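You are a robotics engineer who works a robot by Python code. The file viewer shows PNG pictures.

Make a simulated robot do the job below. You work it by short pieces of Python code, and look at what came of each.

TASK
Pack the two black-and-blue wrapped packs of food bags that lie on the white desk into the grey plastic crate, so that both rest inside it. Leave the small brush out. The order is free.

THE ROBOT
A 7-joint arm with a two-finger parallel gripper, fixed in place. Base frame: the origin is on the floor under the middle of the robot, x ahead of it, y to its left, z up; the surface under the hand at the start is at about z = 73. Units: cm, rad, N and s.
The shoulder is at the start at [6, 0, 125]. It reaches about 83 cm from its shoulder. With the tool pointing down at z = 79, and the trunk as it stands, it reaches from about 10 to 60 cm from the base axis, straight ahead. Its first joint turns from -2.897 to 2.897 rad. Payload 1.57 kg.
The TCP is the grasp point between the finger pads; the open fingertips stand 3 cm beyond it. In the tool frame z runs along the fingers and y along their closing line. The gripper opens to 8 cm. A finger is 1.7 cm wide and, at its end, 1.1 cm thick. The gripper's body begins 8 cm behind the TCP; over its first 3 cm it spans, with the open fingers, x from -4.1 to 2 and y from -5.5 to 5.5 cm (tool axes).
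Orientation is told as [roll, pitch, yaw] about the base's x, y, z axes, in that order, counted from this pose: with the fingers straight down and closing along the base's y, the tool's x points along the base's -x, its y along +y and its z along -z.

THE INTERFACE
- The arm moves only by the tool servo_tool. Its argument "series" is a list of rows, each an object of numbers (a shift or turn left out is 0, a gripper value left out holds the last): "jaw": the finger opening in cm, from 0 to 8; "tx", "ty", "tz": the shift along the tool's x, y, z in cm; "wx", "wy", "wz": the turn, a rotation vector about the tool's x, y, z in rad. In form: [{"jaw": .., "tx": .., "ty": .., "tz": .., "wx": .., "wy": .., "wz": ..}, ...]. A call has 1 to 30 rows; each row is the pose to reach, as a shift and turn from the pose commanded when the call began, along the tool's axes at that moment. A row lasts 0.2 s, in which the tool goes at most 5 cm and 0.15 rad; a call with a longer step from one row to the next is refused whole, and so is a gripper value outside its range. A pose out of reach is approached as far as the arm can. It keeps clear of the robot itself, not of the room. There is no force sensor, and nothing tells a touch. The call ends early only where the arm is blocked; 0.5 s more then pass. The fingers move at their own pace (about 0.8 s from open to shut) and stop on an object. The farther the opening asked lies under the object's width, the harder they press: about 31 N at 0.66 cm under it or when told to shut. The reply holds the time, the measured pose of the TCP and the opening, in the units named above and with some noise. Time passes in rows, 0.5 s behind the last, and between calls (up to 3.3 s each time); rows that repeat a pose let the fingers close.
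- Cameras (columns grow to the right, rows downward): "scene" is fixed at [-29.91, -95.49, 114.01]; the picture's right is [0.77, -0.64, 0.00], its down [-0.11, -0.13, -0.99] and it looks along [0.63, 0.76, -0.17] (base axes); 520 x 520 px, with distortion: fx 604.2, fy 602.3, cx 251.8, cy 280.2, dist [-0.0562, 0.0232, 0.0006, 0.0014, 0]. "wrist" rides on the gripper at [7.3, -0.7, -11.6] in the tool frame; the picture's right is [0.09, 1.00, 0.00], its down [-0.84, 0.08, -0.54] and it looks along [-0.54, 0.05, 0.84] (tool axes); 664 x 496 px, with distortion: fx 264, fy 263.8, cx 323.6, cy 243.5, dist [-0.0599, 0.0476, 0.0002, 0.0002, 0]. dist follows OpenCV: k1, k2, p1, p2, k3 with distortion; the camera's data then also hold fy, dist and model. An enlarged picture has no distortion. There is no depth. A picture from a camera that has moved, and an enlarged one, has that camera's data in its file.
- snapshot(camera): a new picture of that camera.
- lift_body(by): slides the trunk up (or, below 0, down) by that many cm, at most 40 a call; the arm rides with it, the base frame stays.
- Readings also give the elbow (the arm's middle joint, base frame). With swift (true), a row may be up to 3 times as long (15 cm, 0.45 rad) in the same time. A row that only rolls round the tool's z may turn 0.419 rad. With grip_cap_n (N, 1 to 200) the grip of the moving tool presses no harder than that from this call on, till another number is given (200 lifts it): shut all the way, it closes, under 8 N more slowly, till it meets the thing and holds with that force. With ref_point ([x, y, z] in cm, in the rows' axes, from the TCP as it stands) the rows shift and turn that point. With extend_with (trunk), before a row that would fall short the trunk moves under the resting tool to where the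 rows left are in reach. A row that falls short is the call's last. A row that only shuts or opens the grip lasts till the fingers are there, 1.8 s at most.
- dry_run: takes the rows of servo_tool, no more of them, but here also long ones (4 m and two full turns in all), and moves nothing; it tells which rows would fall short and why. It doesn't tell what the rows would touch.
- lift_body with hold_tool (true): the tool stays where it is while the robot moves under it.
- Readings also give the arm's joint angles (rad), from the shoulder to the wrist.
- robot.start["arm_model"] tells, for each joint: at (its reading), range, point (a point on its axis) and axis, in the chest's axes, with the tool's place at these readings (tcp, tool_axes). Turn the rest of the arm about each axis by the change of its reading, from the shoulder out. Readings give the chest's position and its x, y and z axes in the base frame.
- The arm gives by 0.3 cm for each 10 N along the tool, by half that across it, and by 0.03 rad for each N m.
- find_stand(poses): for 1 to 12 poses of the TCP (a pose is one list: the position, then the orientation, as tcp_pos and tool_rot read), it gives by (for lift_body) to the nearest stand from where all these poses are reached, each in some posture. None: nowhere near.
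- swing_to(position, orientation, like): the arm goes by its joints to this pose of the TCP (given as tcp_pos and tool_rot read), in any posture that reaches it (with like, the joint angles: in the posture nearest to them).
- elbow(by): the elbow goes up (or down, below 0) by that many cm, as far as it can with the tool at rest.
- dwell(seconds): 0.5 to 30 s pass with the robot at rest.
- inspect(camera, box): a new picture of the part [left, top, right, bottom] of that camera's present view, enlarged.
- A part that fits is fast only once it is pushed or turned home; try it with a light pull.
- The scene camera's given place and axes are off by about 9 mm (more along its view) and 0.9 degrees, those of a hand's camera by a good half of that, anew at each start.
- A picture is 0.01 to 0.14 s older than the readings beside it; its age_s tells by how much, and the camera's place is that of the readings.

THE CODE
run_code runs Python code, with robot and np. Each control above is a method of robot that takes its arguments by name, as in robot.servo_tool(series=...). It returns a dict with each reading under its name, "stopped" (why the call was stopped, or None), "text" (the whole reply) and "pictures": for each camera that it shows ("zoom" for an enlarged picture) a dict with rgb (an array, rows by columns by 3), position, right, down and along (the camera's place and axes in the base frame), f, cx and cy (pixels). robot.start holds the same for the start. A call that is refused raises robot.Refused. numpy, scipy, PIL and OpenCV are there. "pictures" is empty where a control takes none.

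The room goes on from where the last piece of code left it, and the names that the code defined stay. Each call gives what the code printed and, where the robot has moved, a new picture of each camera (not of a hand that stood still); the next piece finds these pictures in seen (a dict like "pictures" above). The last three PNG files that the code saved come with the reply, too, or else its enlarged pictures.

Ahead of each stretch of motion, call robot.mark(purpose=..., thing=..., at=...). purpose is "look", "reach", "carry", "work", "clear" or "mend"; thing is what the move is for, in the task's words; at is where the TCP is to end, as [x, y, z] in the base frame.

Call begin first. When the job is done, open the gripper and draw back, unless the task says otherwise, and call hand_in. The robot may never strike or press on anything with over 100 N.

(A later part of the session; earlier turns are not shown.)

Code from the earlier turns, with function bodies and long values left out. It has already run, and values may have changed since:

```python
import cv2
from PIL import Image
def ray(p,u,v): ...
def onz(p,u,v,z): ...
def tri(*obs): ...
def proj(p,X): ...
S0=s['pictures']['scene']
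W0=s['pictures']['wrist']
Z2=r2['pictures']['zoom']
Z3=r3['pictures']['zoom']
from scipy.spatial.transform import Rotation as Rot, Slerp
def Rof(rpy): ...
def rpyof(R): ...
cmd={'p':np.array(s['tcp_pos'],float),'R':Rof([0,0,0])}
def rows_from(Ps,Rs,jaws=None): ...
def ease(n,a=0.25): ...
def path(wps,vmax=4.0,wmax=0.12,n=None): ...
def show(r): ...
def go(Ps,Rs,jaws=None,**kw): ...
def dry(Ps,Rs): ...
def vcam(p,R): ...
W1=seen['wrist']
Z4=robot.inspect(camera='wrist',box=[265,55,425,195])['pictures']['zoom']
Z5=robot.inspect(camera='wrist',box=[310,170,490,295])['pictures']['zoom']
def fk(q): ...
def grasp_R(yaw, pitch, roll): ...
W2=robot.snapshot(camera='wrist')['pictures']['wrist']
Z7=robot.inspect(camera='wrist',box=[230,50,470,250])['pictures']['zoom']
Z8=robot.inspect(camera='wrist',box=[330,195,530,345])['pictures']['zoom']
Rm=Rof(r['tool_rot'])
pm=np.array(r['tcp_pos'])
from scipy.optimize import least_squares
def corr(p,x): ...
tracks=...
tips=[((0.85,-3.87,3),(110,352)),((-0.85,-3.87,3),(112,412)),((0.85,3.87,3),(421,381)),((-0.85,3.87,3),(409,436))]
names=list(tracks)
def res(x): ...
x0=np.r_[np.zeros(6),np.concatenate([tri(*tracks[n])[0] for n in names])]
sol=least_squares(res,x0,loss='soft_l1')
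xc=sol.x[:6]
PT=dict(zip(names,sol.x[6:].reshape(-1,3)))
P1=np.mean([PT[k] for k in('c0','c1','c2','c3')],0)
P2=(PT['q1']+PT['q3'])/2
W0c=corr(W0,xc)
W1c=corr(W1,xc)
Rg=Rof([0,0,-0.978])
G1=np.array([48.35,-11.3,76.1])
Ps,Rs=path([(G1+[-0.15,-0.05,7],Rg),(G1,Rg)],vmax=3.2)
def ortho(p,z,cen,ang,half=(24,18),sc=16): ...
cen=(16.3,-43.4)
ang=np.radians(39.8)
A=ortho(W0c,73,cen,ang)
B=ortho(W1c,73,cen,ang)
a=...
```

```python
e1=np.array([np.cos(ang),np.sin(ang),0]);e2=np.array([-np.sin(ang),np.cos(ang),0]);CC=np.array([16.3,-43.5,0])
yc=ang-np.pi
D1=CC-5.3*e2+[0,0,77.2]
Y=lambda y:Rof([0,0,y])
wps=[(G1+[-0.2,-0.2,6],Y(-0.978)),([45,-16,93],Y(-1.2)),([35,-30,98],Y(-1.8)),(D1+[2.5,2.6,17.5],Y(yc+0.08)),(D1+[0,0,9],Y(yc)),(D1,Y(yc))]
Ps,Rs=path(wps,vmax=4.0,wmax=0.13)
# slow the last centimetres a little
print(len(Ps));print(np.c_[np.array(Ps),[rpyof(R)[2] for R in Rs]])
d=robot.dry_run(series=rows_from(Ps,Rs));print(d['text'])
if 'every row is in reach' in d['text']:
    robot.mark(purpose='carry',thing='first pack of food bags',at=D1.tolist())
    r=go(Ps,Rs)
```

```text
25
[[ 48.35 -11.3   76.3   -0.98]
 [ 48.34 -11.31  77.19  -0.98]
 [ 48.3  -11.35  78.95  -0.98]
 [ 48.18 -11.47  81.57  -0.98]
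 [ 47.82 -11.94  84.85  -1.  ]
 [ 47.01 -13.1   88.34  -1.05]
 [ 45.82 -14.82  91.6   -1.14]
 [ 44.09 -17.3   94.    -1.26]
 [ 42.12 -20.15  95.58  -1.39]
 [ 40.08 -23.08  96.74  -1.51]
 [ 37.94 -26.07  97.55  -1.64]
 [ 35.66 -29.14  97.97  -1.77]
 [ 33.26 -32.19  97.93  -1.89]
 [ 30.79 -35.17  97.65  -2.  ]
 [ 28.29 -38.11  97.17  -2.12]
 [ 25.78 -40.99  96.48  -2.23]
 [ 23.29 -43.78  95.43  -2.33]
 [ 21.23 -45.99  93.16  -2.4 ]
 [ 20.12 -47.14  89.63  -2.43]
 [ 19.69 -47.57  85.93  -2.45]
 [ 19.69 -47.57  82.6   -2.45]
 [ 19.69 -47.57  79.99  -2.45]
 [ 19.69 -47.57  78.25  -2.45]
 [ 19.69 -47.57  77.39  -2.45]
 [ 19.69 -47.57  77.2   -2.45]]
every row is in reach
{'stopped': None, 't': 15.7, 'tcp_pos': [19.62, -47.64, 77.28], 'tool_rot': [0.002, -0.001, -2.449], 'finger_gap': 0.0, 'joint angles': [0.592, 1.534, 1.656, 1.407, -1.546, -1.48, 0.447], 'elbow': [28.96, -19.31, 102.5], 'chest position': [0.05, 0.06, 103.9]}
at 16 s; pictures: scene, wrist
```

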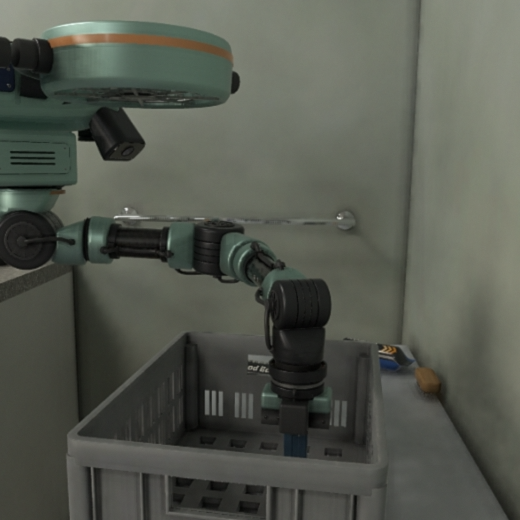

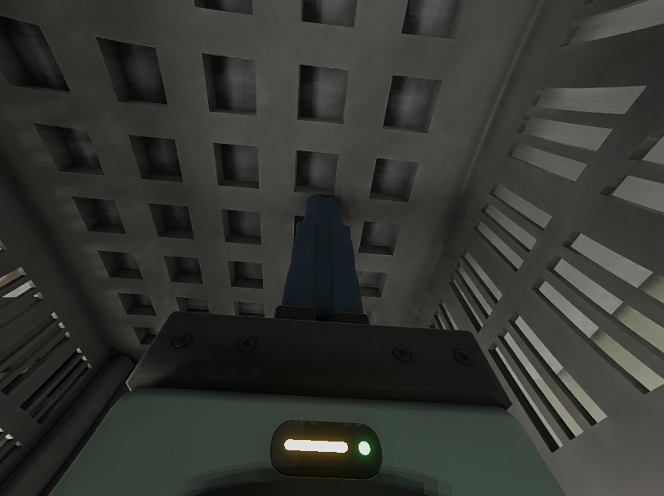

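```python
print(r['text'])
Z9=robot.inspect(camera='scene',box=[210,320,340,400])['pictures']['zoom']
Image.fromarray(np.vstack([Z3['rgb'][200:360],Z9['rgb'][200:360]])).resize((1040,640),Image.LANCZOS).save('cmp.png')
import os;print(sorted(os.listdir('.')))
```

```text
t: 15.7
tcp_pos: [19.62, -47.64, 77.28]
tool_rot: [0.002, -0.001, -2.449]
finger_gap: 0.0
joint angles: [0.592, 1.534, 1.656, 1.407, -1.546, -1.48, 0.447]
elbow: [28.96, -19.31, 102.5]
joints allow a turn about the tool's z of: [2.443, -3.491]
trunk travel left (down, up): [-41.5, 57.5]
chest position: [0.05, 0.06, 103.9]
chest axes: [[1.0, 0.0, 0.0001], [0.0, 1.0, -0.0001], [-0.0001, 0.0001, 1.0]]
['.link', '.mark', '.new', '.shown', 'cmp.png', 'now.json', 'o.png', 'pics', 'printed.txt', 's0.png', 'w0.png']
at 16 s; pictures: cmp.png
```

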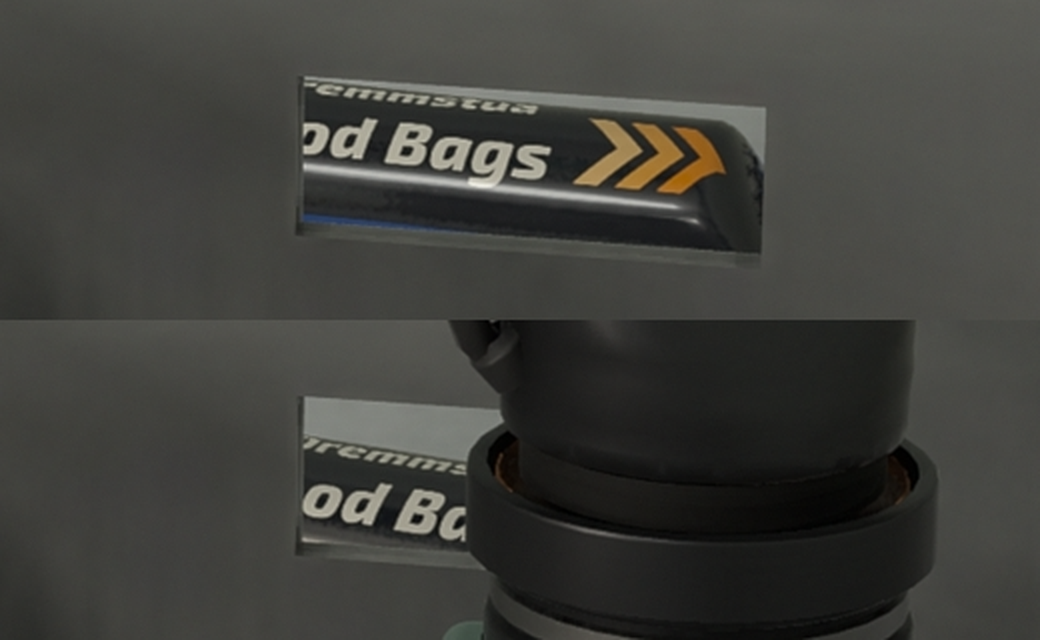

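```python
W3=corr(vcam([48.21,-11.29,76.19],Rof([-0.004,0.001,-0.983])),xc)
Z7c=corr(Z7,xc);Z4c=corr(Z4,xc);Z2c=corr(Z2,xc)
print('c0',tri((W3,278,0),(Z7c,316,28)),'c1',tri((W3,409,13),(Z7c,448,45)),'D',tri((W3,335,135),(Z7c,370,166)))
print(proj(W3,[PT['c0'],PT['c1'],PT['D']]))
for z in (74,74.5,75): 
    a,b=onz(W3,278,0,z),onz(W3,409,13,z);print(z,a,b,np.linalg.norm(a-b))
print('q0',tri((W3,540,333),(corr(Z8,xc),480,149)),'q1',tri((W3,596,353),(corr(Z8,xc),574,195)))
print('desk corner',tri((W3,607,423),(corr(Z5,xc),591,337)))
W4=corr(seen['wrist'],xc)
# crate floor from hole pitch (4.26 x 4.8 at z=73.4)
for z in (73,73.4,73.8):
    h=[onz(W4,u,v,z) for u,v in [(95,38),(203,53),(300,65),(391,76)]];print(z,[np.linalg.norm(h[i+1]-h[i]).round(2) for i in range(3)])
# new place of pack 1 from the letters
for z in (77,):
    print('old',onz(Z3,176,272,z),onz(Z3,203,274,z),onz(Z3,222,277,z))
    print('new',onz(Z9,182,292,z),onz(Z9,207,296,z),onz(Z9,227,301,z))
print(sorted(os.listdir('pics'))[-12:])
```

```text
c0 (array([40.92, -4.91, 74.86]), [0.11, 0.11]) c1 (array([44.88, -2.42, 76.57]), [0.01, 0.01]) D (array([45.62, -7.01, 75.83]), [0.08, 0.08])
[[276.76   7.45]
 [407.6   21.64]
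 [331.79 142.15]]
74 [40.72 -4.75 74.  ] [45.09 -1.73 74.  ] 5.315794961503839
74.5 [40.83 -4.78 74.5 ] [45.05 -1.87 74.5 ] 5.1260878874701845
75 [40.94 -4.8  75.  ] [45.01 -2.   75.  ] 4.936380813436525
q0 (array([68.98, -8.22, 73.71]), [0.03, 0.03]) q1 (array([73.74, -6.71, 74.17]), [0.14, 0.14])
desk corner (array([ 93.27, -12.29,  71.81]), [0.22, 0.22])
73 [np.float64(5.01), np.float64(4.88), np.float64(4.74)]
73.4 [np.float64(4.88), np.float64(4.76), np.float64(4.63)]
73.8 [np.float64(4.76), np.float64(4.64), np.float64(4.51)]
old [44.42 -6.22 77.  ] [45.26 -7.33 77.  ] [45.67 -8.3  77.  ]
new [42.61 -8.86 77.  ] [ 43.15 -10.1   77.  ] [ 43.4 -11.3  77. ]
['036_wrist.json', '036_wrist.png', '038_scene.json', '038_scene.png', '038_wrist.json', '038_wrist.png', '041_scene.json', '041_scene.png', '041_wrist.json', '041_wrist.png', '042_zoom.json', '042_zoom.png']
at 16 s; pictures: none, as the robot has not moved
```

```python
Z10=robot.inspect(camera='wrist',box=[0,0,280,210])['pictures']['zoom']
Image.fromarray(np.clip(Z10['rgb'].astype(float)*2.6,0,255).astype(np.uint8)).resize((1328,996),Image.LANCZOS).save('h.png')
g=Image.open('pics/038_wrist.png');print(open('pics/038_wrist.json').read())
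Image.fromarray(np.clip(np.array(g.convert('RGB').crop((200,120,460,330)).resize((1040,840),Image.LANCZOS)).astype(float)*1.8,0,255).astype(np.uint8)).save('g.png')
g=Image.open('pics/038_scene.png')
Image.fromarray(np.clip(np.array(g.convert('RGB').crop((230,320,330,390)).resize((1000,700),Image.LANCZOS)).astype(float)*1.8,0,255).astype(np.uint8)).save('g2.png')
```

```text
{"position": [43.61, -5.69, 87.81], "right": [0.7762, 0.6305, -0.0047], "down": [0.5323, -0.6512, 0.5409], "along": [0.3379, -0.4223, -0.8411], "f": 264.0, "cx": 323.6, "cy": 243.5, "fy": 263.8, "dist": [-0.0599, 0.0476, 0.0002, 0.0002, 0], "model": "radial", "age_s": 0.045}
at 16 s; pictures: h.png, g.png, g2.png
```

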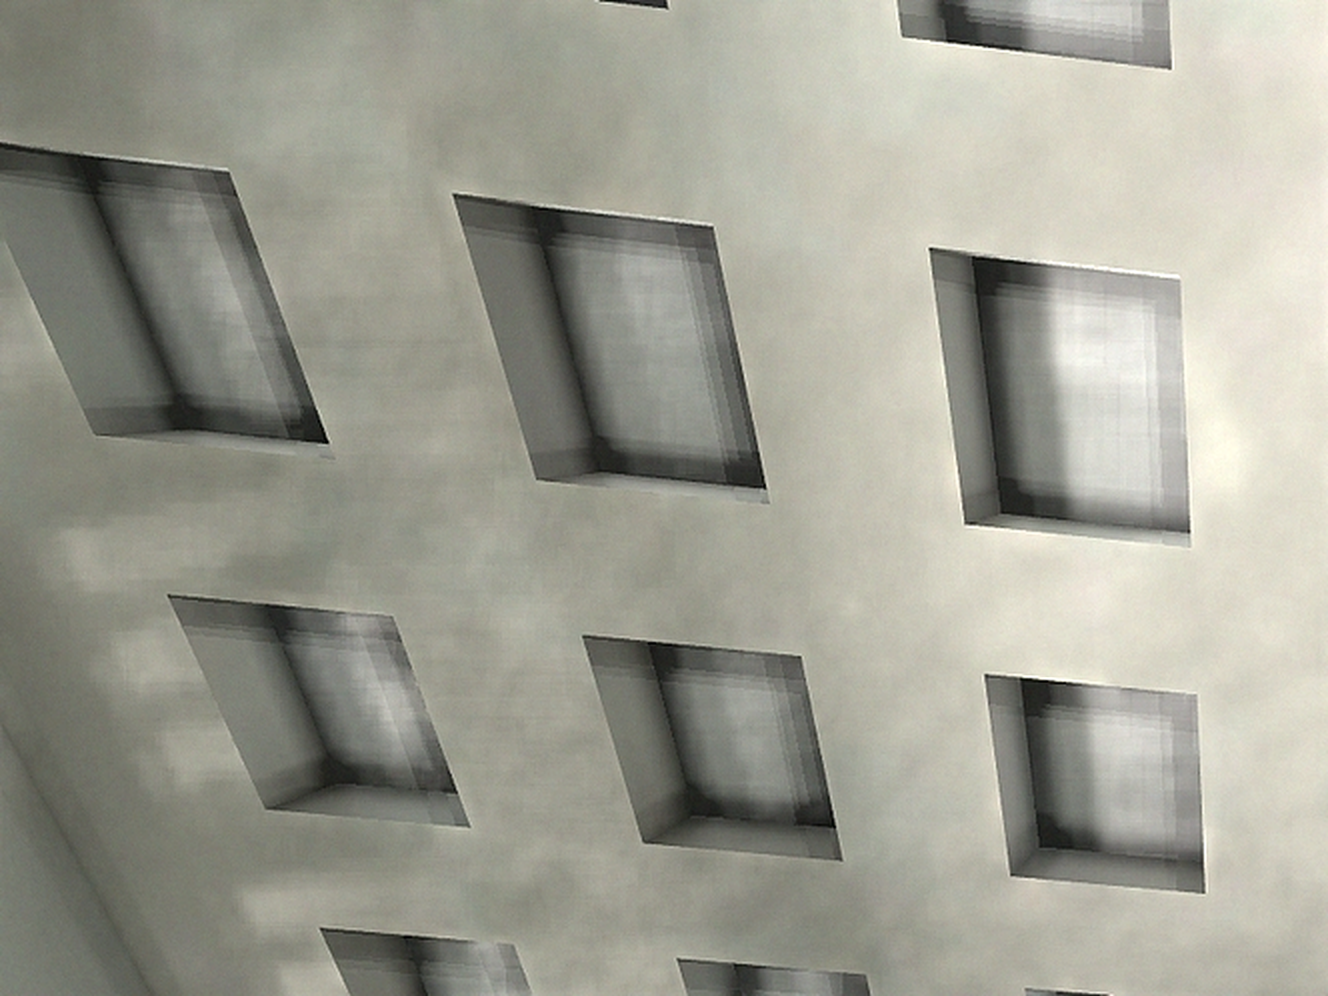

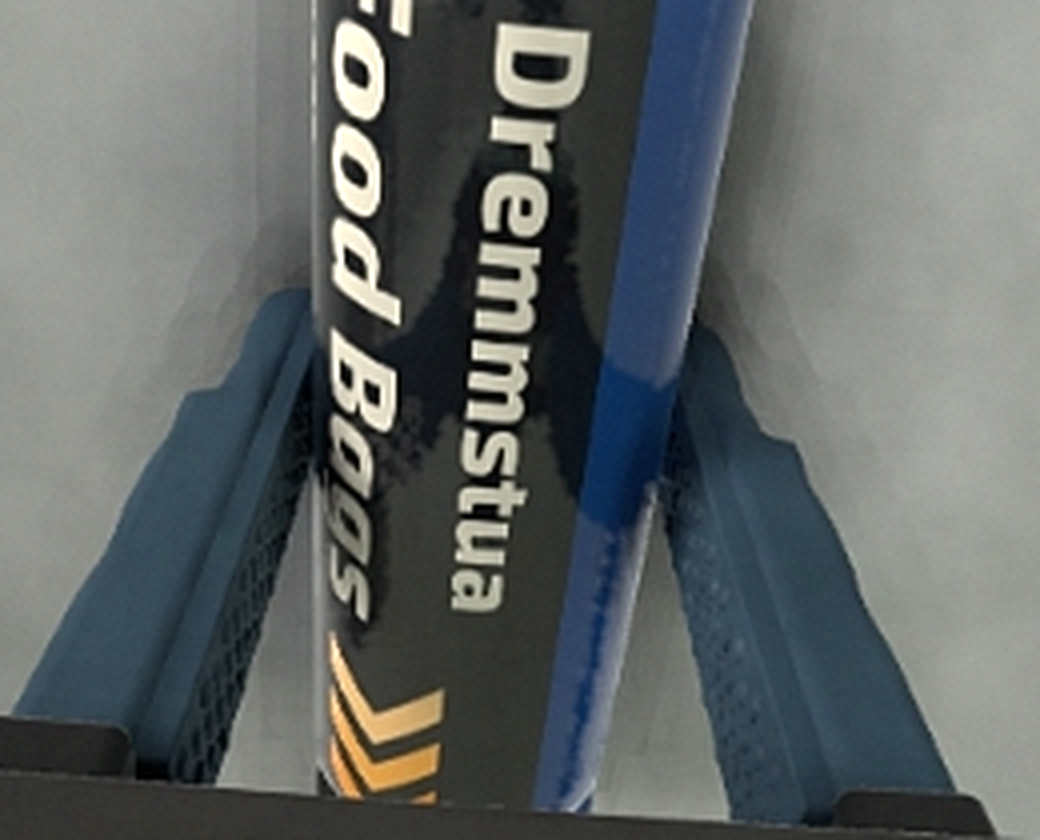

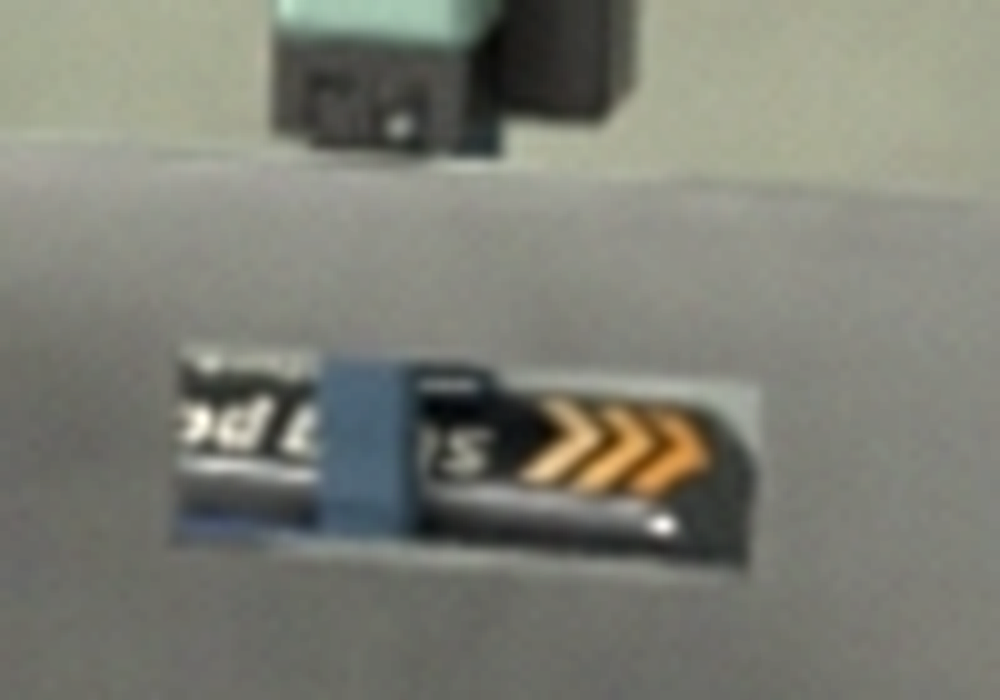

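```python
Z10c=corr(Z10,xc)
for top,bot in [((537,479),(598,470)),((643,843),(692,815)),((267,808),(330,783)),((1010,876),(1040,848)),((95,434),(180,428))]:
    T=onz(Z10c,top[0]/2,top[1]/2,73.4)
    zs=np.arange(70,73.4,0.02);e=[np.linalg.norm(proj(Z10c,[T[0],T[1],z])[0]*2-bot) for z in zs];print(zs[np.argmin(e)].round(2),np.min(e).round(1))
# pitch of holes, near view versus start view
hp=[onz(Z10c,u/2,v/2,73.4) for u,v in [(231,171),(714,226),(1180,278)]];print([np.linalg.norm(hp[i+1]-hp[i]) for i in range(2)])
hp=[onz(Z10c,u/2,v/2,73.4) for u,v in [(1171,69),(1191,546),(1205,893)]];print([np.linalg.norm(hp[i+1]-hp[i]) for i in range(2)])
print('start view pitch',(625-148)/16/7*(128.65-73.4)/(128.65-73),(444-136)/16/4*(128.65-73.4)/(128.65-73))
R3=Rof([-0.004,0.001,-0.983]);p3=np.array([48.21,-11.29,76.19])
for d in (3,2.5,2,1.5,1,0):
    print(d,((proj(W3,[p3+R3@np.array(v) for v in [(0.85,-2.49,d),(-0.85,-2.49,d),(0.85,2.49,d),(-0.85,2.49,d)]])-[200,120])*4).round().tolist())
```

```text
72.3 1.2
72.24 0.5
72.38 2.0
72.22 2.1
72.36 1.2
[np.float64(4.760123663114975), np.float64(4.756543383140897)]
[np.float64(4.20930653353296), np.float64(4.2369654146606885)]
start view pitch 4.228316326530612 4.777908805031446
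3 [[327.0, 303.0], [326.0, 403.0], [655.0, 332.0], [637.0, 429.0]]
2.5 [[322.0, 317.0], [322.0, 418.0], [659.0, 346.0], [640.0, 445.0]]
2 [[317.0, 331.0], [317.0, 434.0], [664.0, 361.0], [644.0, 461.0]]
1.5 [[312.0, 345.0], [312.0, 451.0], [668.0, 376.0], [648.0, 479.0]]
1 [[306.0, 361.0], [306.0, 469.0], [673.0, 393.0], [652.0, 497.0]]
0 [[293.0, 396.0], [295.0, 507.0], [684.0, 429.0], [660.0, 537.0]]
at 16 s; pictures: none, as the robot has not moved
```

```python
A1=np.array([45.8,-14.0,88.0])
wps=[(D1+[0,0,8],Y(yc)),(D1+[3.5,3.8,17.5],Y(yc+0.12)),([35,-29,96.5],Y(-1.75)),([44,-16.5,92.5],Y(-1.28)),(A1,Y(-1.2))]
Ps,Rs=path(wps,vmax=4.2,wmax=0.13)
print(len(Ps));print(np.c_[np.array(Ps),[rpyof(R)[2] for R in Rs]])
d=robot.dry_run(series=rows_from(Ps,Rs));print(d['text'])
if 'every row is in reach' in d['text']:
    robot.mark(purpose='mend',thing='first pack of food bags, which slipped out',at=A1.tolist())
    n=len(Ps);r=go(Ps,Rs,list(np.clip(np.linspace(-3,14,n),0,8)),grip_cap_n=200)
    Z11=robot.inspect(camera='wrist',box=[190,30,490,280])['pictures']['zoom']
```

```text
19
[[ 19.69 -47.57  77.51  -2.45]
 [ 19.69 -47.57  78.86  -2.45]
 [ 19.69 -47.57  81.42  -2.45]
 [ 19.69 -47.57  84.97  -2.45]
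 [ 20.23 -47.    88.88  -2.43]
 [ 21.51 -45.63  92.46  -2.39]
 [ 23.6  -43.3   94.87  -2.31]
 [ 26.16 -40.24  95.6   -2.2 ]
 [ 28.69 -37.11  96.04  -2.07]
 [ 31.17 -33.97  96.32  -1.95]
 [ 33.62 -30.81  96.47  -1.82]
 [ 36.06 -27.58  96.44  -1.7 ]
 [ 38.43 -24.33  95.9   -1.57]
 [ 40.72 -21.12  94.93  -1.45]
 [ 42.88 -18.06  93.52  -1.33]
 [ 44.58 -15.69  91.59  -1.25]
 [ 45.38 -14.59  89.46  -1.22]
 [ 45.73 -14.1   88.27  -1.2 ]
 [ 45.8  -14.    88.    -1.2 ]]
every row is in reach
{'stopped': None, 't': 20.0, 'tcp_pos': [45.77, -14.04, 87.99], 'tool_rot': [0.001, 0.003, -1.199], 'finger_gap': 8.0, 'joint angles': [-0.55, 1.658, 1.445, 1.773, -1.681, -1.677, -0.035], 'elbow': [32.88, 13.3, 107.04], 'chest position': [-0.03, 0.03, 103.98]}
at 20 s; pictures: scene, wrist, 046_zoom.png
```

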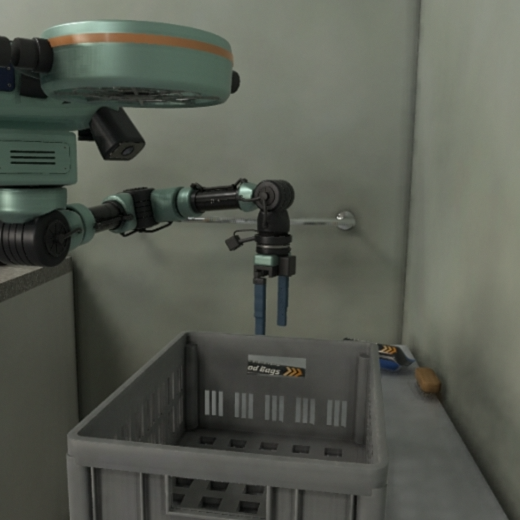

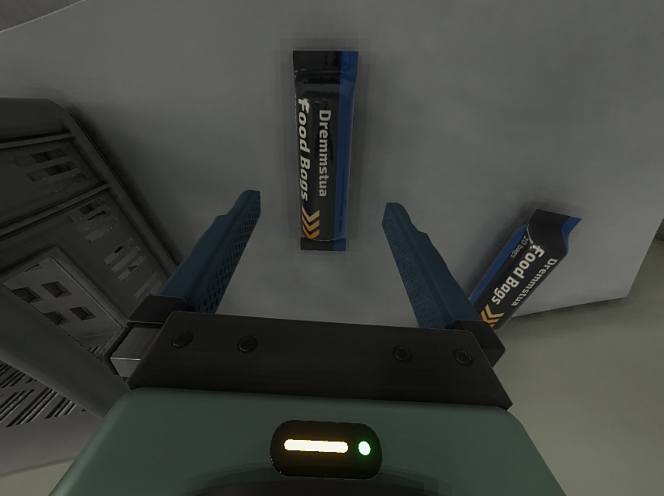

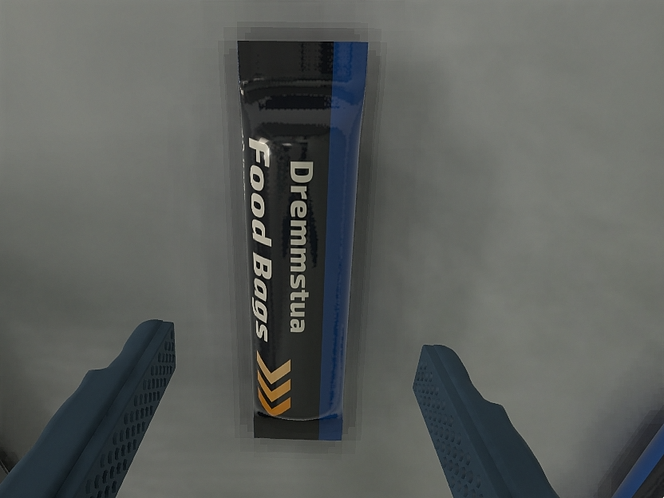

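```python
Z11c=corr(Z11,xc)
c=np.array([onz(Z11c,u,v,74.5) for u,v in [(238,41),(368,42),(341,440),(254,438)]]);ax=(c[2]+c[3]-c[0]-c[1])/2
print(c,c.mean(0),np.linalg.norm(ax),np.arctan2(ax[1],ax[0]),np.linalg.norm(c[0]-c[1]),np.linalg.norm(c[2]-c[3]))
N1=c.mean(0);y1=np.arctan2(ax[1],ax[0])
W5=corr(seen['wrist'],xc)
Z12=robot.inspect(camera='wrist',box=[440,190,640,340])['pictures']['zoom']
```

```text
[[ 39.55  -7.15  74.5 ]
 [ 44.14  -4.91  74.5 ]
 [ 52.36 -21.99  74.5 ]
 [ 47.69 -24.16  74.5 ]] [ 45.94 -14.55  74.5 ] 18.91038897125043 -1.1234330490521427 5.1162175969800545 5.1487995295654825
at 20 s; pictures: 048_zoom.png
```

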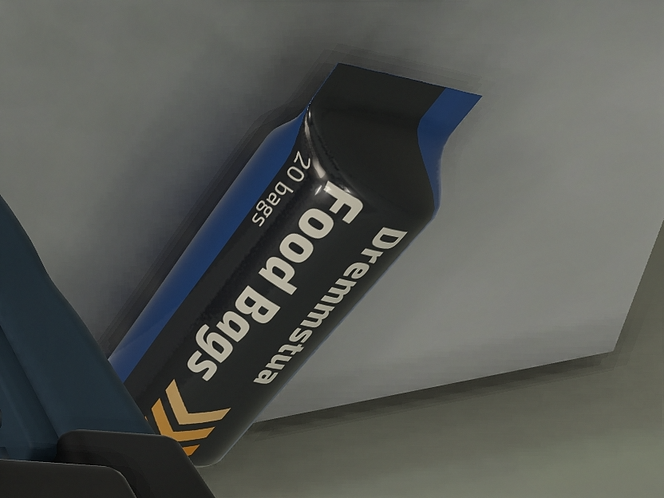

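```python
G1=np.array([N1[0]+0.05,N1[1],75.55]);Rg=Y(y1)
Ps,Rs=path([(G1+[0,0.05,6],Rg),(G1,Rg)],vmax=2.8)
robot.mark(purpose='mend',thing='first pack of food bags, gripped anew and deeper',at=G1.tolist())
r=go(Ps+[Ps[-1]],Rs+[Rs[-1]],[8]*len(Ps)+[0])
```

```text
{'stopped': None, 't': 22.5, 'tcp_pos': [45.82, -14.6, 75.97], 'tool_rot': [0.0, -0.006, -1.123], 'finger_gap': 4.96, 'joint angles': [-0.538, 1.463, 1.669, 1.765, -1.447, -1.492, -0.113], 'elbow': [33.23, 12.61, 101.11], 'chest position': [-0.14, -0.03, 104.57]}
at 23 s; pictures: scene, wrist
```

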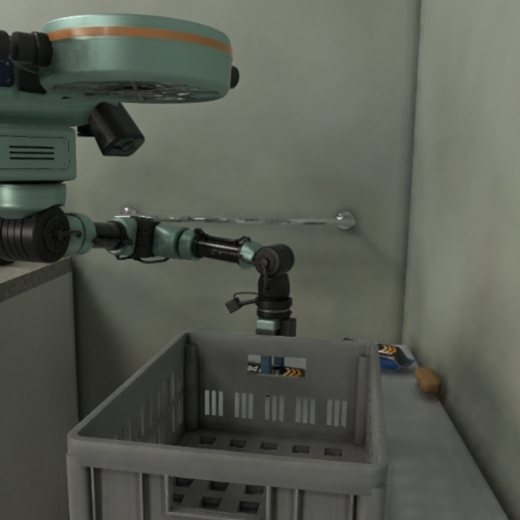

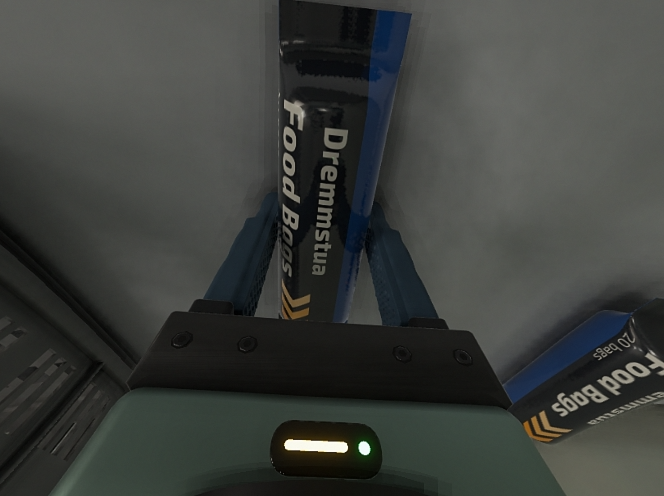

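```python
Wg=seen['wrist']
Ps,Rs=path([(G1+[0,0,4.5],Rg)],n=4)
robot.mark(purpose='carry',thing='first pack of food bags',at=(G1+[0,0,4.5]).tolist())
r=go(Ps,Rs)
Wa=robot.snapshot(camera='wrist')['pictures']['wrist']
def side(*ims,name='cmp.png',box=(230,0,450,330)):
    Image.fromarray(np.hstack([np.clip(i['rgb'][box[1]:box[3],box[0]:box[2]].astype(float)*1.5,0,255).astype(np.uint8) for i in ims])).resize(((box[2]-box[0])*2*len(ims),(box[3]-box[1])*2),Image.LANCZOS).save(name)
side(Wg,Wa)
```

```text
{'stopped': None, 't': 23.8, 'tcp_pos': [45.97, -14.6, 80.03], 'tool_rot': [0.001, -0.006, -1.12], 'finger_gap': 4.97, 'joint angles': [-0.543, 1.513, 1.587, 1.78, -1.511, -1.562, -0.119], 'elbow': [32.93, 13.11, 102.69], 'chest position': [0.02, -0.02, 104.65]}
at 24 s; pictures: scene, wrist, cmp.png
```

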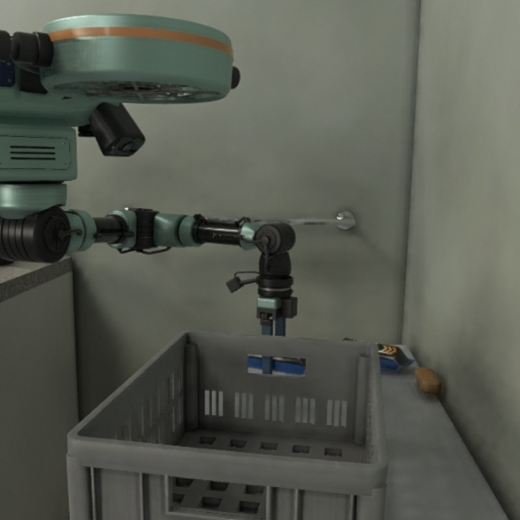

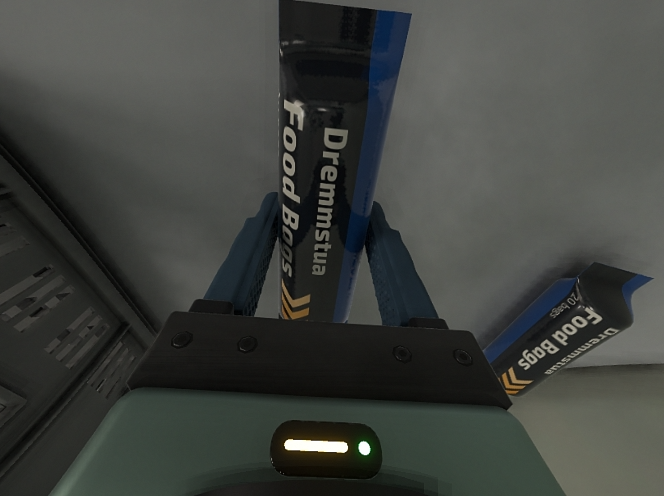

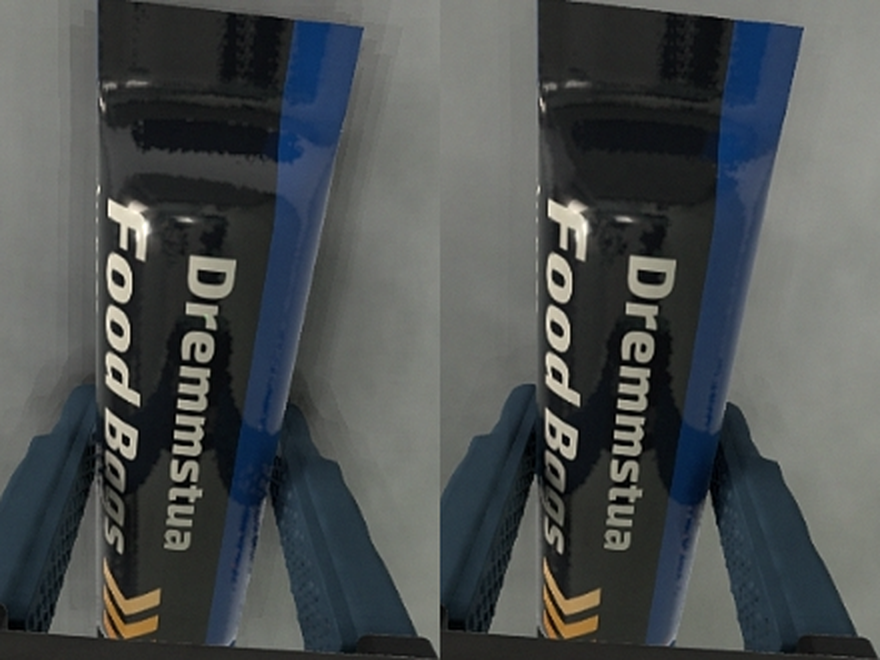

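```python
D1=CC-5.3*e2+[0,0,77.15]
wps=[(G1+[-0.6,-0.8,11],Y(y1-0.03)),([42.5,-19.5,94],Y(-1.36)),([34,-30.5,97],Y(-1.85)),(D1+[2.5,2.6,17.5],Y(yc+0.08)),(D1+[0,0,9],Y(yc)),(D1,Y(yc))]
Ps,Rs=path(wps,vmax=3.4,wmax=0.11)
print(len(Ps))
d=robot.dry_run(series=rows_from(Ps,Rs));print(d['text'])
if 'every row is in reach' in d['text']:
    robot.mark(purpose='carry',thing='first pack of food bags',at=D1.tolist())
    r=go(Ps,Rs)
```

```text
26
every row is in reach
{'stopped': None, 't': 29.1, 'tcp_pos': [19.37, -47.67, 77.22], 'tool_rot': [0.001, -0.003, -2.45], 'finger_gap': 4.97, 'joint angles': [0.595, 1.518, 1.663, 1.4, -1.534, -1.471, 0.45], 'elbow': [29.45, -19.61, 102.91], 'chest position': [-0.09, 0.01, 104.67]}
at 29 s; pictures: scene, wrist
```

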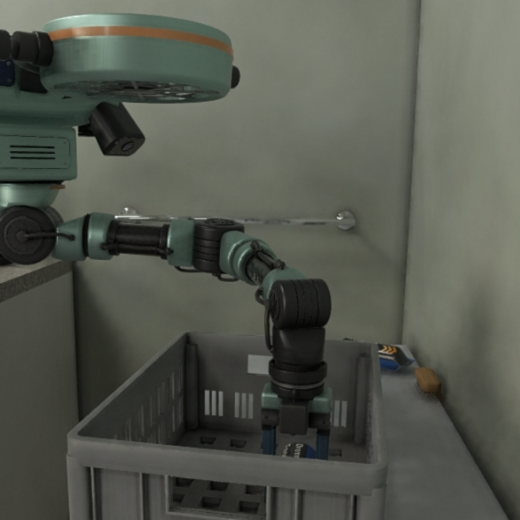

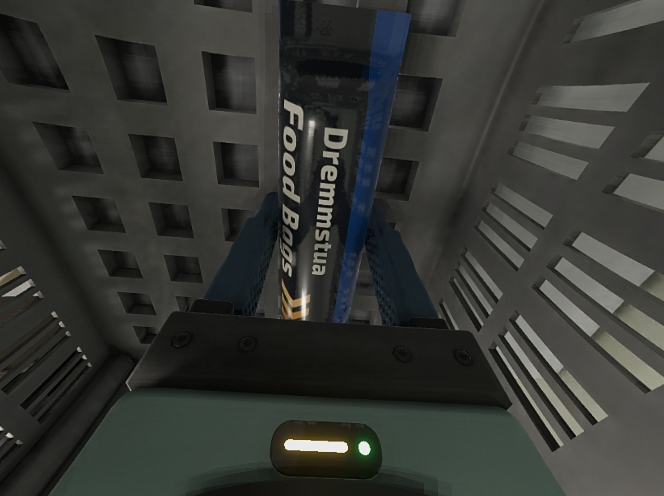

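```python
r_in=r
tracks['q0']+= [(Z12,339,63),(Wa,595,262)]
tracks['q1']+= [(Z12,482,96),(Wa,654,278)]
tracks['qD']+= [(Z12,389,238)]
tracks['dk1']+=[(Z12,614,350)]
tips=[((0.85,-4,3),(110,352)),((-0.85,-4,3),(112,412)),((0.85,4,3),(421,381)),((-0.85,4,3),(409,436))]
def res(x):
    out=[x[:3]/np.array([0.3,0.3,0.6]),x[3:6]/0.006]
    for i,n in enumerate(names):
        for p,u,v in tracks[n]:
            out.append((proj(corr(p,x),x[6+3*i:9+3*i])[0]-[u,v])/p['f']/0.003)
    for t,uv in tips: out.append((proj(corr(Z7,x),pm+Rm@np.array(t))[0]-uv)/Z7['f']/0.004)
    X=x[6:].reshape(-1,3)
    zz=X[[0,1,2,3,5,6,7],2];out.append((zz-zz.mean())/0.15)
    out.append((X[[9,10],2]-72.95)/0.3)
    return np.concatenate(out)
sol=least_squares(res,sol.x,loss='soft_l1');xc=sol.x[:6]
print(xc[:3],np.degrees(xc[3:]),sol.cost)
PT=dict(zip(names,sol.x[6:].reshape(-1,3)))
for n in names: print(n,PT[n])
P2=(PT['q1']+PT['q3'])/2;a=PT['q3']-PT['q0'];y2=np.arctan2(a[1],a[0]);print(P2,y2)
u2=np.array([np.cos(y2),np.sin(y2),0])
for yaw,pitch,roll,off in [(y2,0.7,0.2,1.5),(y2+0.2,0.6,0.15,1.5),(y2+0.25,0.6,0.12,1.5),(y2+0.3,0.6,0.1,1.5),(y2+0.3,0.7,0.05,1.5),(y2+0.35,0.7,0.0,1.5),(y2+0.3,0.75,0.0,1.5),(y2+0.3,0.5,0.2,1.5),(y2+0.4,0.55,0.1,1.5),(y2+0.25,0.7,0.1,1.5)]:
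    R=grasp_R(yaw,pitch,roll)
    low=min((R@np.array([a,b,3]))[2] for a in(-.85,.85) for b in(-5.1,5.1))
    z=73.15-low
    # pad point level with the pack's middle lies over the chosen point
    k=(P2[2]-z)/R[2,2];p=P2-off*u2-k*R[:,2]
    w=p-22.5*R[:,2]
    print(round(yaw,2),pitch,roll,p,'k',round(k,2),w,round(np.hypot(w[0]-6,w[1]),1),round(np.linalg.norm(w-[6,0,104.3]),1))
```

```text
[ 0.17  0.39 -0.69] [-0.02 -0.37 -0.03] 6.663752568110962
c0 [40.78 -4.74 74.88]
c1 [45.08 -1.82 74.92]
c2 [ 55.75 -17.65  74.89]
c3 [ 51.36 -20.5   74.88]
D [45.26 -6.81 77.99]
q0 [68.25 -7.95 74.83]
q1 [73.39 -6.66 74.87]
q3 [ 72.99 -26.33  74.89]
qD [ 72.   -11.48  77.7 ]
dk1 [ 92.72 -12.18  72.62]
dk2 [ 22.57 -80.98  73.18]
[ 73.19 -16.5   74.88] -1.318343597360403
-1.32 0.7 0.2 [ 71.97 -13.43  76.95] k 2.76 [65.04 -0.25 93.81] 59.0 60.0
-1.12 0.6 0.15 [ 71.96 -13.96  76.83] k 2.39 [63.91 -3.74 95.2 ] 58.0 58.7
-1.07 0.6 0.12 [ 72.02 -14.05  76.7 ] k 2.21 [63.96 -3.99 95.13] 58.1 58.8
-1.02 0.6 0.1 [ 72.05 -14.13  76.6 ] k 2.09 [63.81 -4.29 95.08] 58.0 58.7
-1.02 0.7 0.05 [ 72.16 -14.1   76.24] k 1.78 [63.82 -2.21 93.43] 57.9 58.9
-0.97 0.7 0.0 [ 72.29 -14.27  75.99] k 1.45 [64.07 -2.33 93.2 ] 58.1 59.2
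-1.02 0.75 0.0 [ 72.31 -14.22  75.92] k 1.42 [64.26 -1.16 92.39] 58.3 59.5
-1.02 0.5 0.2 [ 71.77 -14.21  77.14] k 2.63 [62.77 -7.09 96.49] 57.2 57.7
-0.92 0.55 0.1 [ 72.02 -14.29  76.65] k 2.08 [63.35 -6.11 95.73] 57.7 58.3
-1.07 0.7 0.1 [ 72.02 -13.93  76.49] k 2.11 [63.54 -2.05 93.61] 57.6 58.6
at 29 s; pictures: none, as the robot has not moved
```

```python
def g2pose(yaw,pitch,roll,off,P2=P2,u2=u2,zt=73.15):
    R=grasp_R(yaw,pitch,roll)
    low=min((R@np.array([a,b,3]))[2] for a in(-.85,.85) for b in(-5.1,5.1))
    k=(P2[2]-(zt-low))/R[2,2];return P2-off*u2-k*R[:,2],R
def to_pre(p,R):
    Rm1=Rot.from_rotvec(0.45*Rot.from_matrix(R@Y(yc).T).as_rotvec()).as_matrix()@Y(yc)
    Rm2=Rot.from_rotvec(0.9*Rot.from_matrix(R@Y(yc).T).as_rotvec()).as_matrix()@Y(yc)
    return path([(D1+[0,0,8],Y(yc)),(D1+[3.5,3.0,17],Y(yc+0.1)),([42,-31,96.5],Rm1),(p+[-6,-3,2.5],Rm2),(p,R)],vmax=4.2,wmax=0.13)
for dy in (0.3,0.25,0.2,0.15,0.1):
    p,R=g2pose(y2+dy,0.7,0.05,1.2);p=p+[0,0,13];w=p-22.5*R[:,2]
    Ps,Rs=to_pre(p,R)
    print(dy,len(Ps),round(np.linalg.norm(w-[6,0,104.3]),2),robot.dry_run(series=rows_from(Ps,Rs))['text'])
# room corner and rail
o1,d1=ray(S0,412,150);o2,d2=ray(corr(W1,xc),600,315)
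t=np.linalg.solve(np.c_[d1[:2],-d2[:2]],(o2-o1)[:2]);cor=o1+t[0]*d1;print('corner',cor)
n=np.array([0.714,0.70,0])
for u,v in[(346,218),(130,214)]:
    o,d=ray(S0,u,v);print('rail',o+d*((cor-o)@n)/(d@n))
```

```text
0.3 24 57.99 every row is in reach
0.25 24 58.62 every row is in reach
0.2 24 59.28 every row is in reach
0.15 24 59.96 every row is in reach
0.1 24 60.67 would fall short: row 24 (row 24: the arm is stretched; short by 0.4 cm and 0.0 rad; no clear posture reaches the last pose from here; it does with the tool turned by [0.07, -0.192, 0.175] rad about the base axes; with extend_with the robot looks for a place from which the rows are in reach)
corner [ 98.53  -2.78 120.55]
rail [ 87.37   8.6  103.39]
rail [ 47.57  49.2  104.08]
at 29 s; pictures: scene, wrist
```

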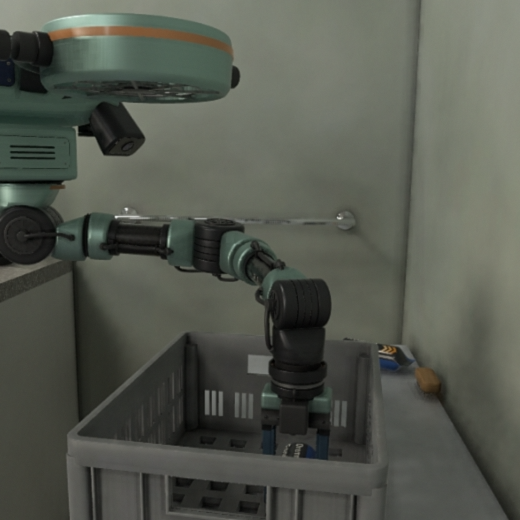

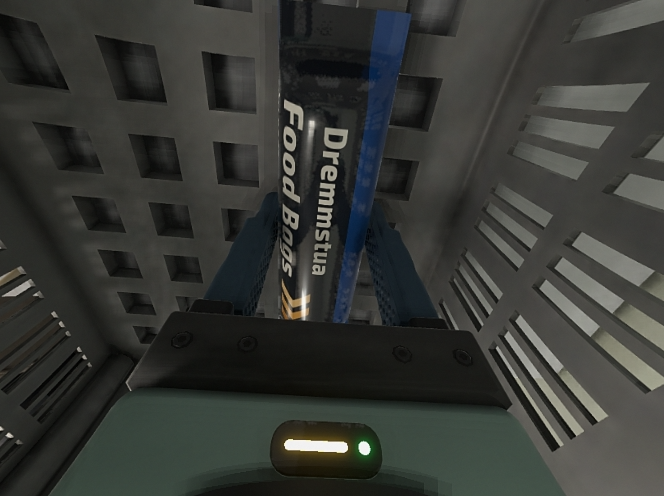

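```python
U1=D1+[1.5,1.2,17.5]
Ps,Rs=path([(D1+[0,0,8],Y(yc)),(U1,Y(yc+0.05))],vmax=4.0)
robot.mark(purpose='clear',thing='first pack of food bags',at=U1.tolist())
r=go([D1]+Ps,[Y(yc)]+Rs,[7.2]+[7.2]*len(Ps))
Wc=robot.snapshot(camera='wrist')['pictures']['wrist'];Image.fromarray(Wc['rgb']).save('after1.png')
G2,R2=g2pose(y2+0.21,0.7,0.05,1.2);A2=G2+[0,0,13]
rv=Rot.from_matrix(R2@cmd['R'].T).as_rotvec();Rf=lambda f:Rot.from_rotvec(f*rv).as_matrix()@cmd['R']
Ps,Rs=path([([43,-32,96],Rf(0.42)),(A2+[-7,-3.5,3],Rf(0.88)),(A2,R2)],vmax=4.2,wmax=0.13)
d=robot.dry_run(series=rows_from(Ps,Rs));print(len(Ps),d['text'],G2)
if 'every row is in reach' in d['text'] and r['stopped'] is None:
    robot.mark(purpose='reach',thing='second pack of food bags',at=A2.tolist())
    r=go(Ps,Rs,[8]*len(Ps))
```

```text
{'stopped': None, 't': 31.5, 'tcp_pos': [21.27, -46.55, 94.77], 'tool_rot': [-0.003, 0.001, -2.401], 'finger_gap': 7.17, 'joint angles': [0.56, 1.775, 1.429, 1.358, -1.745, -1.752, 0.452], 'elbow': [29.29, -18.32, 111.26], 'chest position': [-0.13, 0.06, 104.76]}
19 every row is in reach [ 72.32 -14.34  76.24]
{'stopped': None, 't': 35.6, 'tcp_pos': [72.25, -14.4, 89.21], 'tool_rot': [0.062, -0.697, -1.154], 'finger_gap': 8.01, 'joint angles': [-0.239, 1.45, 1.098, 0.606, -1.597, -1.222, 0.88], 'elbow': [35.46, 4.66, 102.76], 'chest position': [-0.11, 0.03, 105.13]}
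at 36 s; pictures: scene, wrist, after1.png
```

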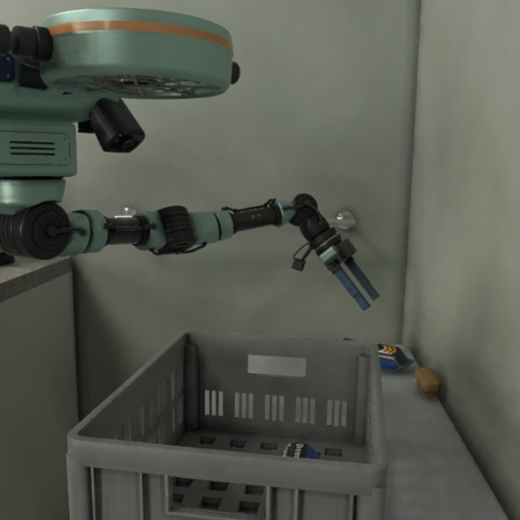

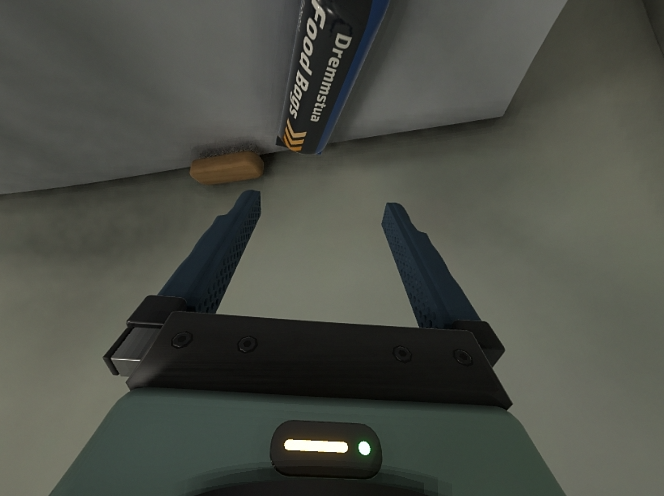

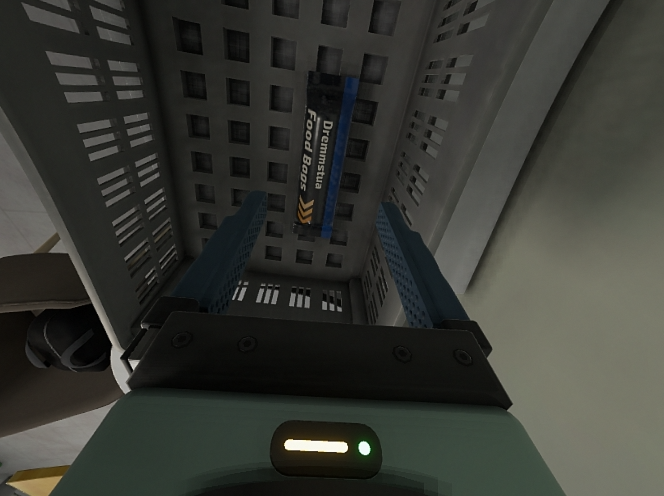

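```python
def overlay(W,name,cen,yaw,extra=[]):
    im=cv2.resize(np.clip(W['rgb'].astype(float)*1.5,0,255).astype(np.uint8),None,fx=2,fy=2,interpolation=cv2.INTER_CUBIC)
    c=corr(W,xc);u=np.array([np.cos(yaw),np.sin(yaw),0]);v=np.array([-u[1],u[0],0])
    for a,b in[((-9.45,-2.55),(9.45,-2.55)),((-9.45,2.55),(9.45,2.55)),((9.45,-2.55),(9.45,2.55)),((-9.45,-2.55),(-9.45,2.55))]:
        X=np.array([cen+(a[0]+(b[0]-a[0])*t)*u+(a[1]+(b[1]-a[1])*t)*v for t in np.linspace(0,1,25)])
        X=X[((X-c['position'])@c['along'])>3]
        if len(X):
            for q in proj(c,X): 
                if np.abs(q).max()<1e4: cv2.circle(im,(int(q[0]*2+.5),int(q[1]*2+.5)),2,(0,255,0),-1)
    for X in extra:
        q=proj(c,X)[0];cv2.circle(im,(int(q[0]*2+.5),int(q[1]*2+.5)),3,(255,0,0),-1)
    Image.fromarray(im[:700,300:1000]).save(name)
tipsG=[G2+R2@np.array([a,b,3]) for a in(-.85,.85) for b in(-4,4)]
W6=seen['wrist'];overlay(W6,'ov1.png',P2,y2,tipsG)
robot.mark(purpose='reach',thing='second pack of food bags',at=(G2+[0,0,5.5]).tolist())
r=robot.lift_body(by=-7.5);show(r);cmd['p']=cmd['p']+[0,0,-7.5]
W7=robot.snapshot(camera='wrist')['pictures']['wrist'];overlay(W7,'ov2.png',P2,y2,tipsG)
```

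```text
{'stopped': None, 't': 37.0, 'tcp_pos': [72.22, -14.35, 81.69], 'tool_rot': [0.067, -0.697, -1.154], 'finger_gap': 8.01, 'joint angles': [-0.246, 1.461, 1.122, 0.614, -1.618, -1.215, 0.871], 'elbow': [35.76, 4.87, 95.63], 'chest position': [0.05, -0.05, 97.57]}
at 37 s; pictures: scene, wrist, ov1.png, ov2.png
```

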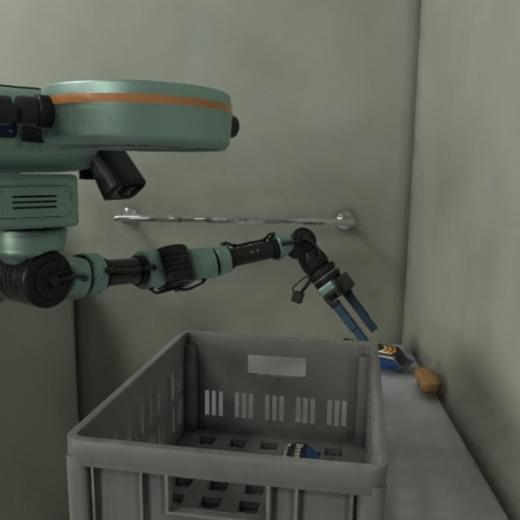

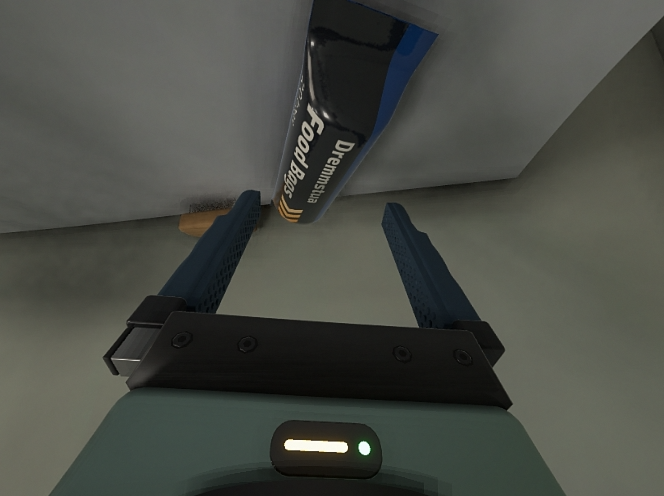

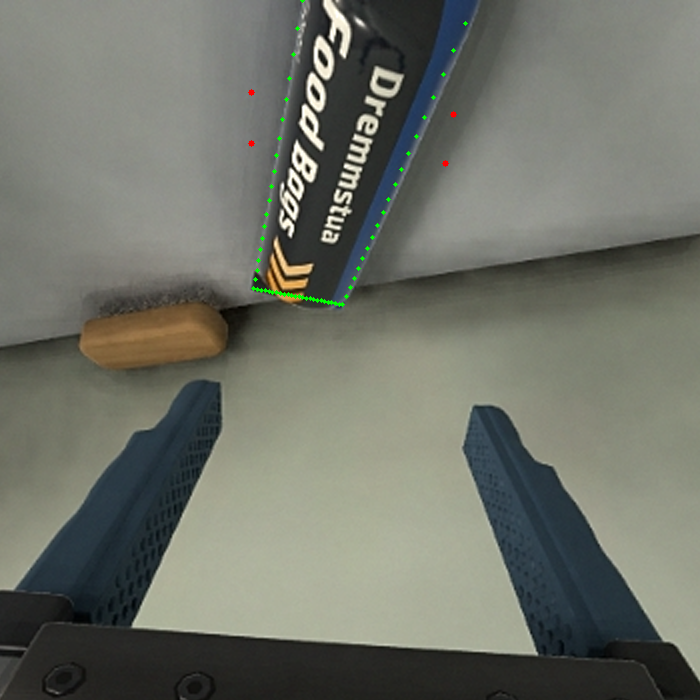

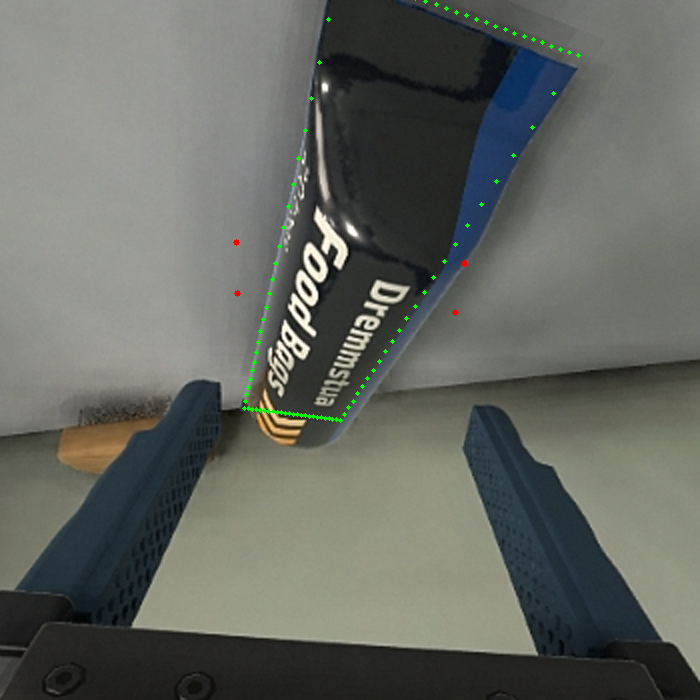

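```python
Ps,Rs=path([(G2+[0,0,0.03],R2)],n=5)
d=robot.dry_run(series=rows_from(Ps,Rs));print(d['text'])
if 'every row is in reach' in d['text']:
    robot.mark(purpose='reach',thing='second pack of food bags',at=G2.tolist())
    r=go(Ps+[Ps[-1]],Rs+[Rs[-1]],[8]*len(Ps)+[0])
    Z13=robot.inspect(camera='scene',box=[335,320,455,410])['pictures']['zoom']
```

```text
every row is in reach
{'stopped': None, 't': 39.4, 'tcp_pos': [72.13, -14.21, 76.22], 'tool_rot': [0.063, -0.695, -1.153], 'finger_gap': 4.96, 'joint angles': [-0.241, 1.363, 1.114, 0.6, -1.583, -1.148, 0.929], 'elbow': [35.29, 4.53, 92.49], 'chest position': [0.05, -0.05, 97.57]}
at 39 s; pictures: scene, wrist, 073_zoom.png
```

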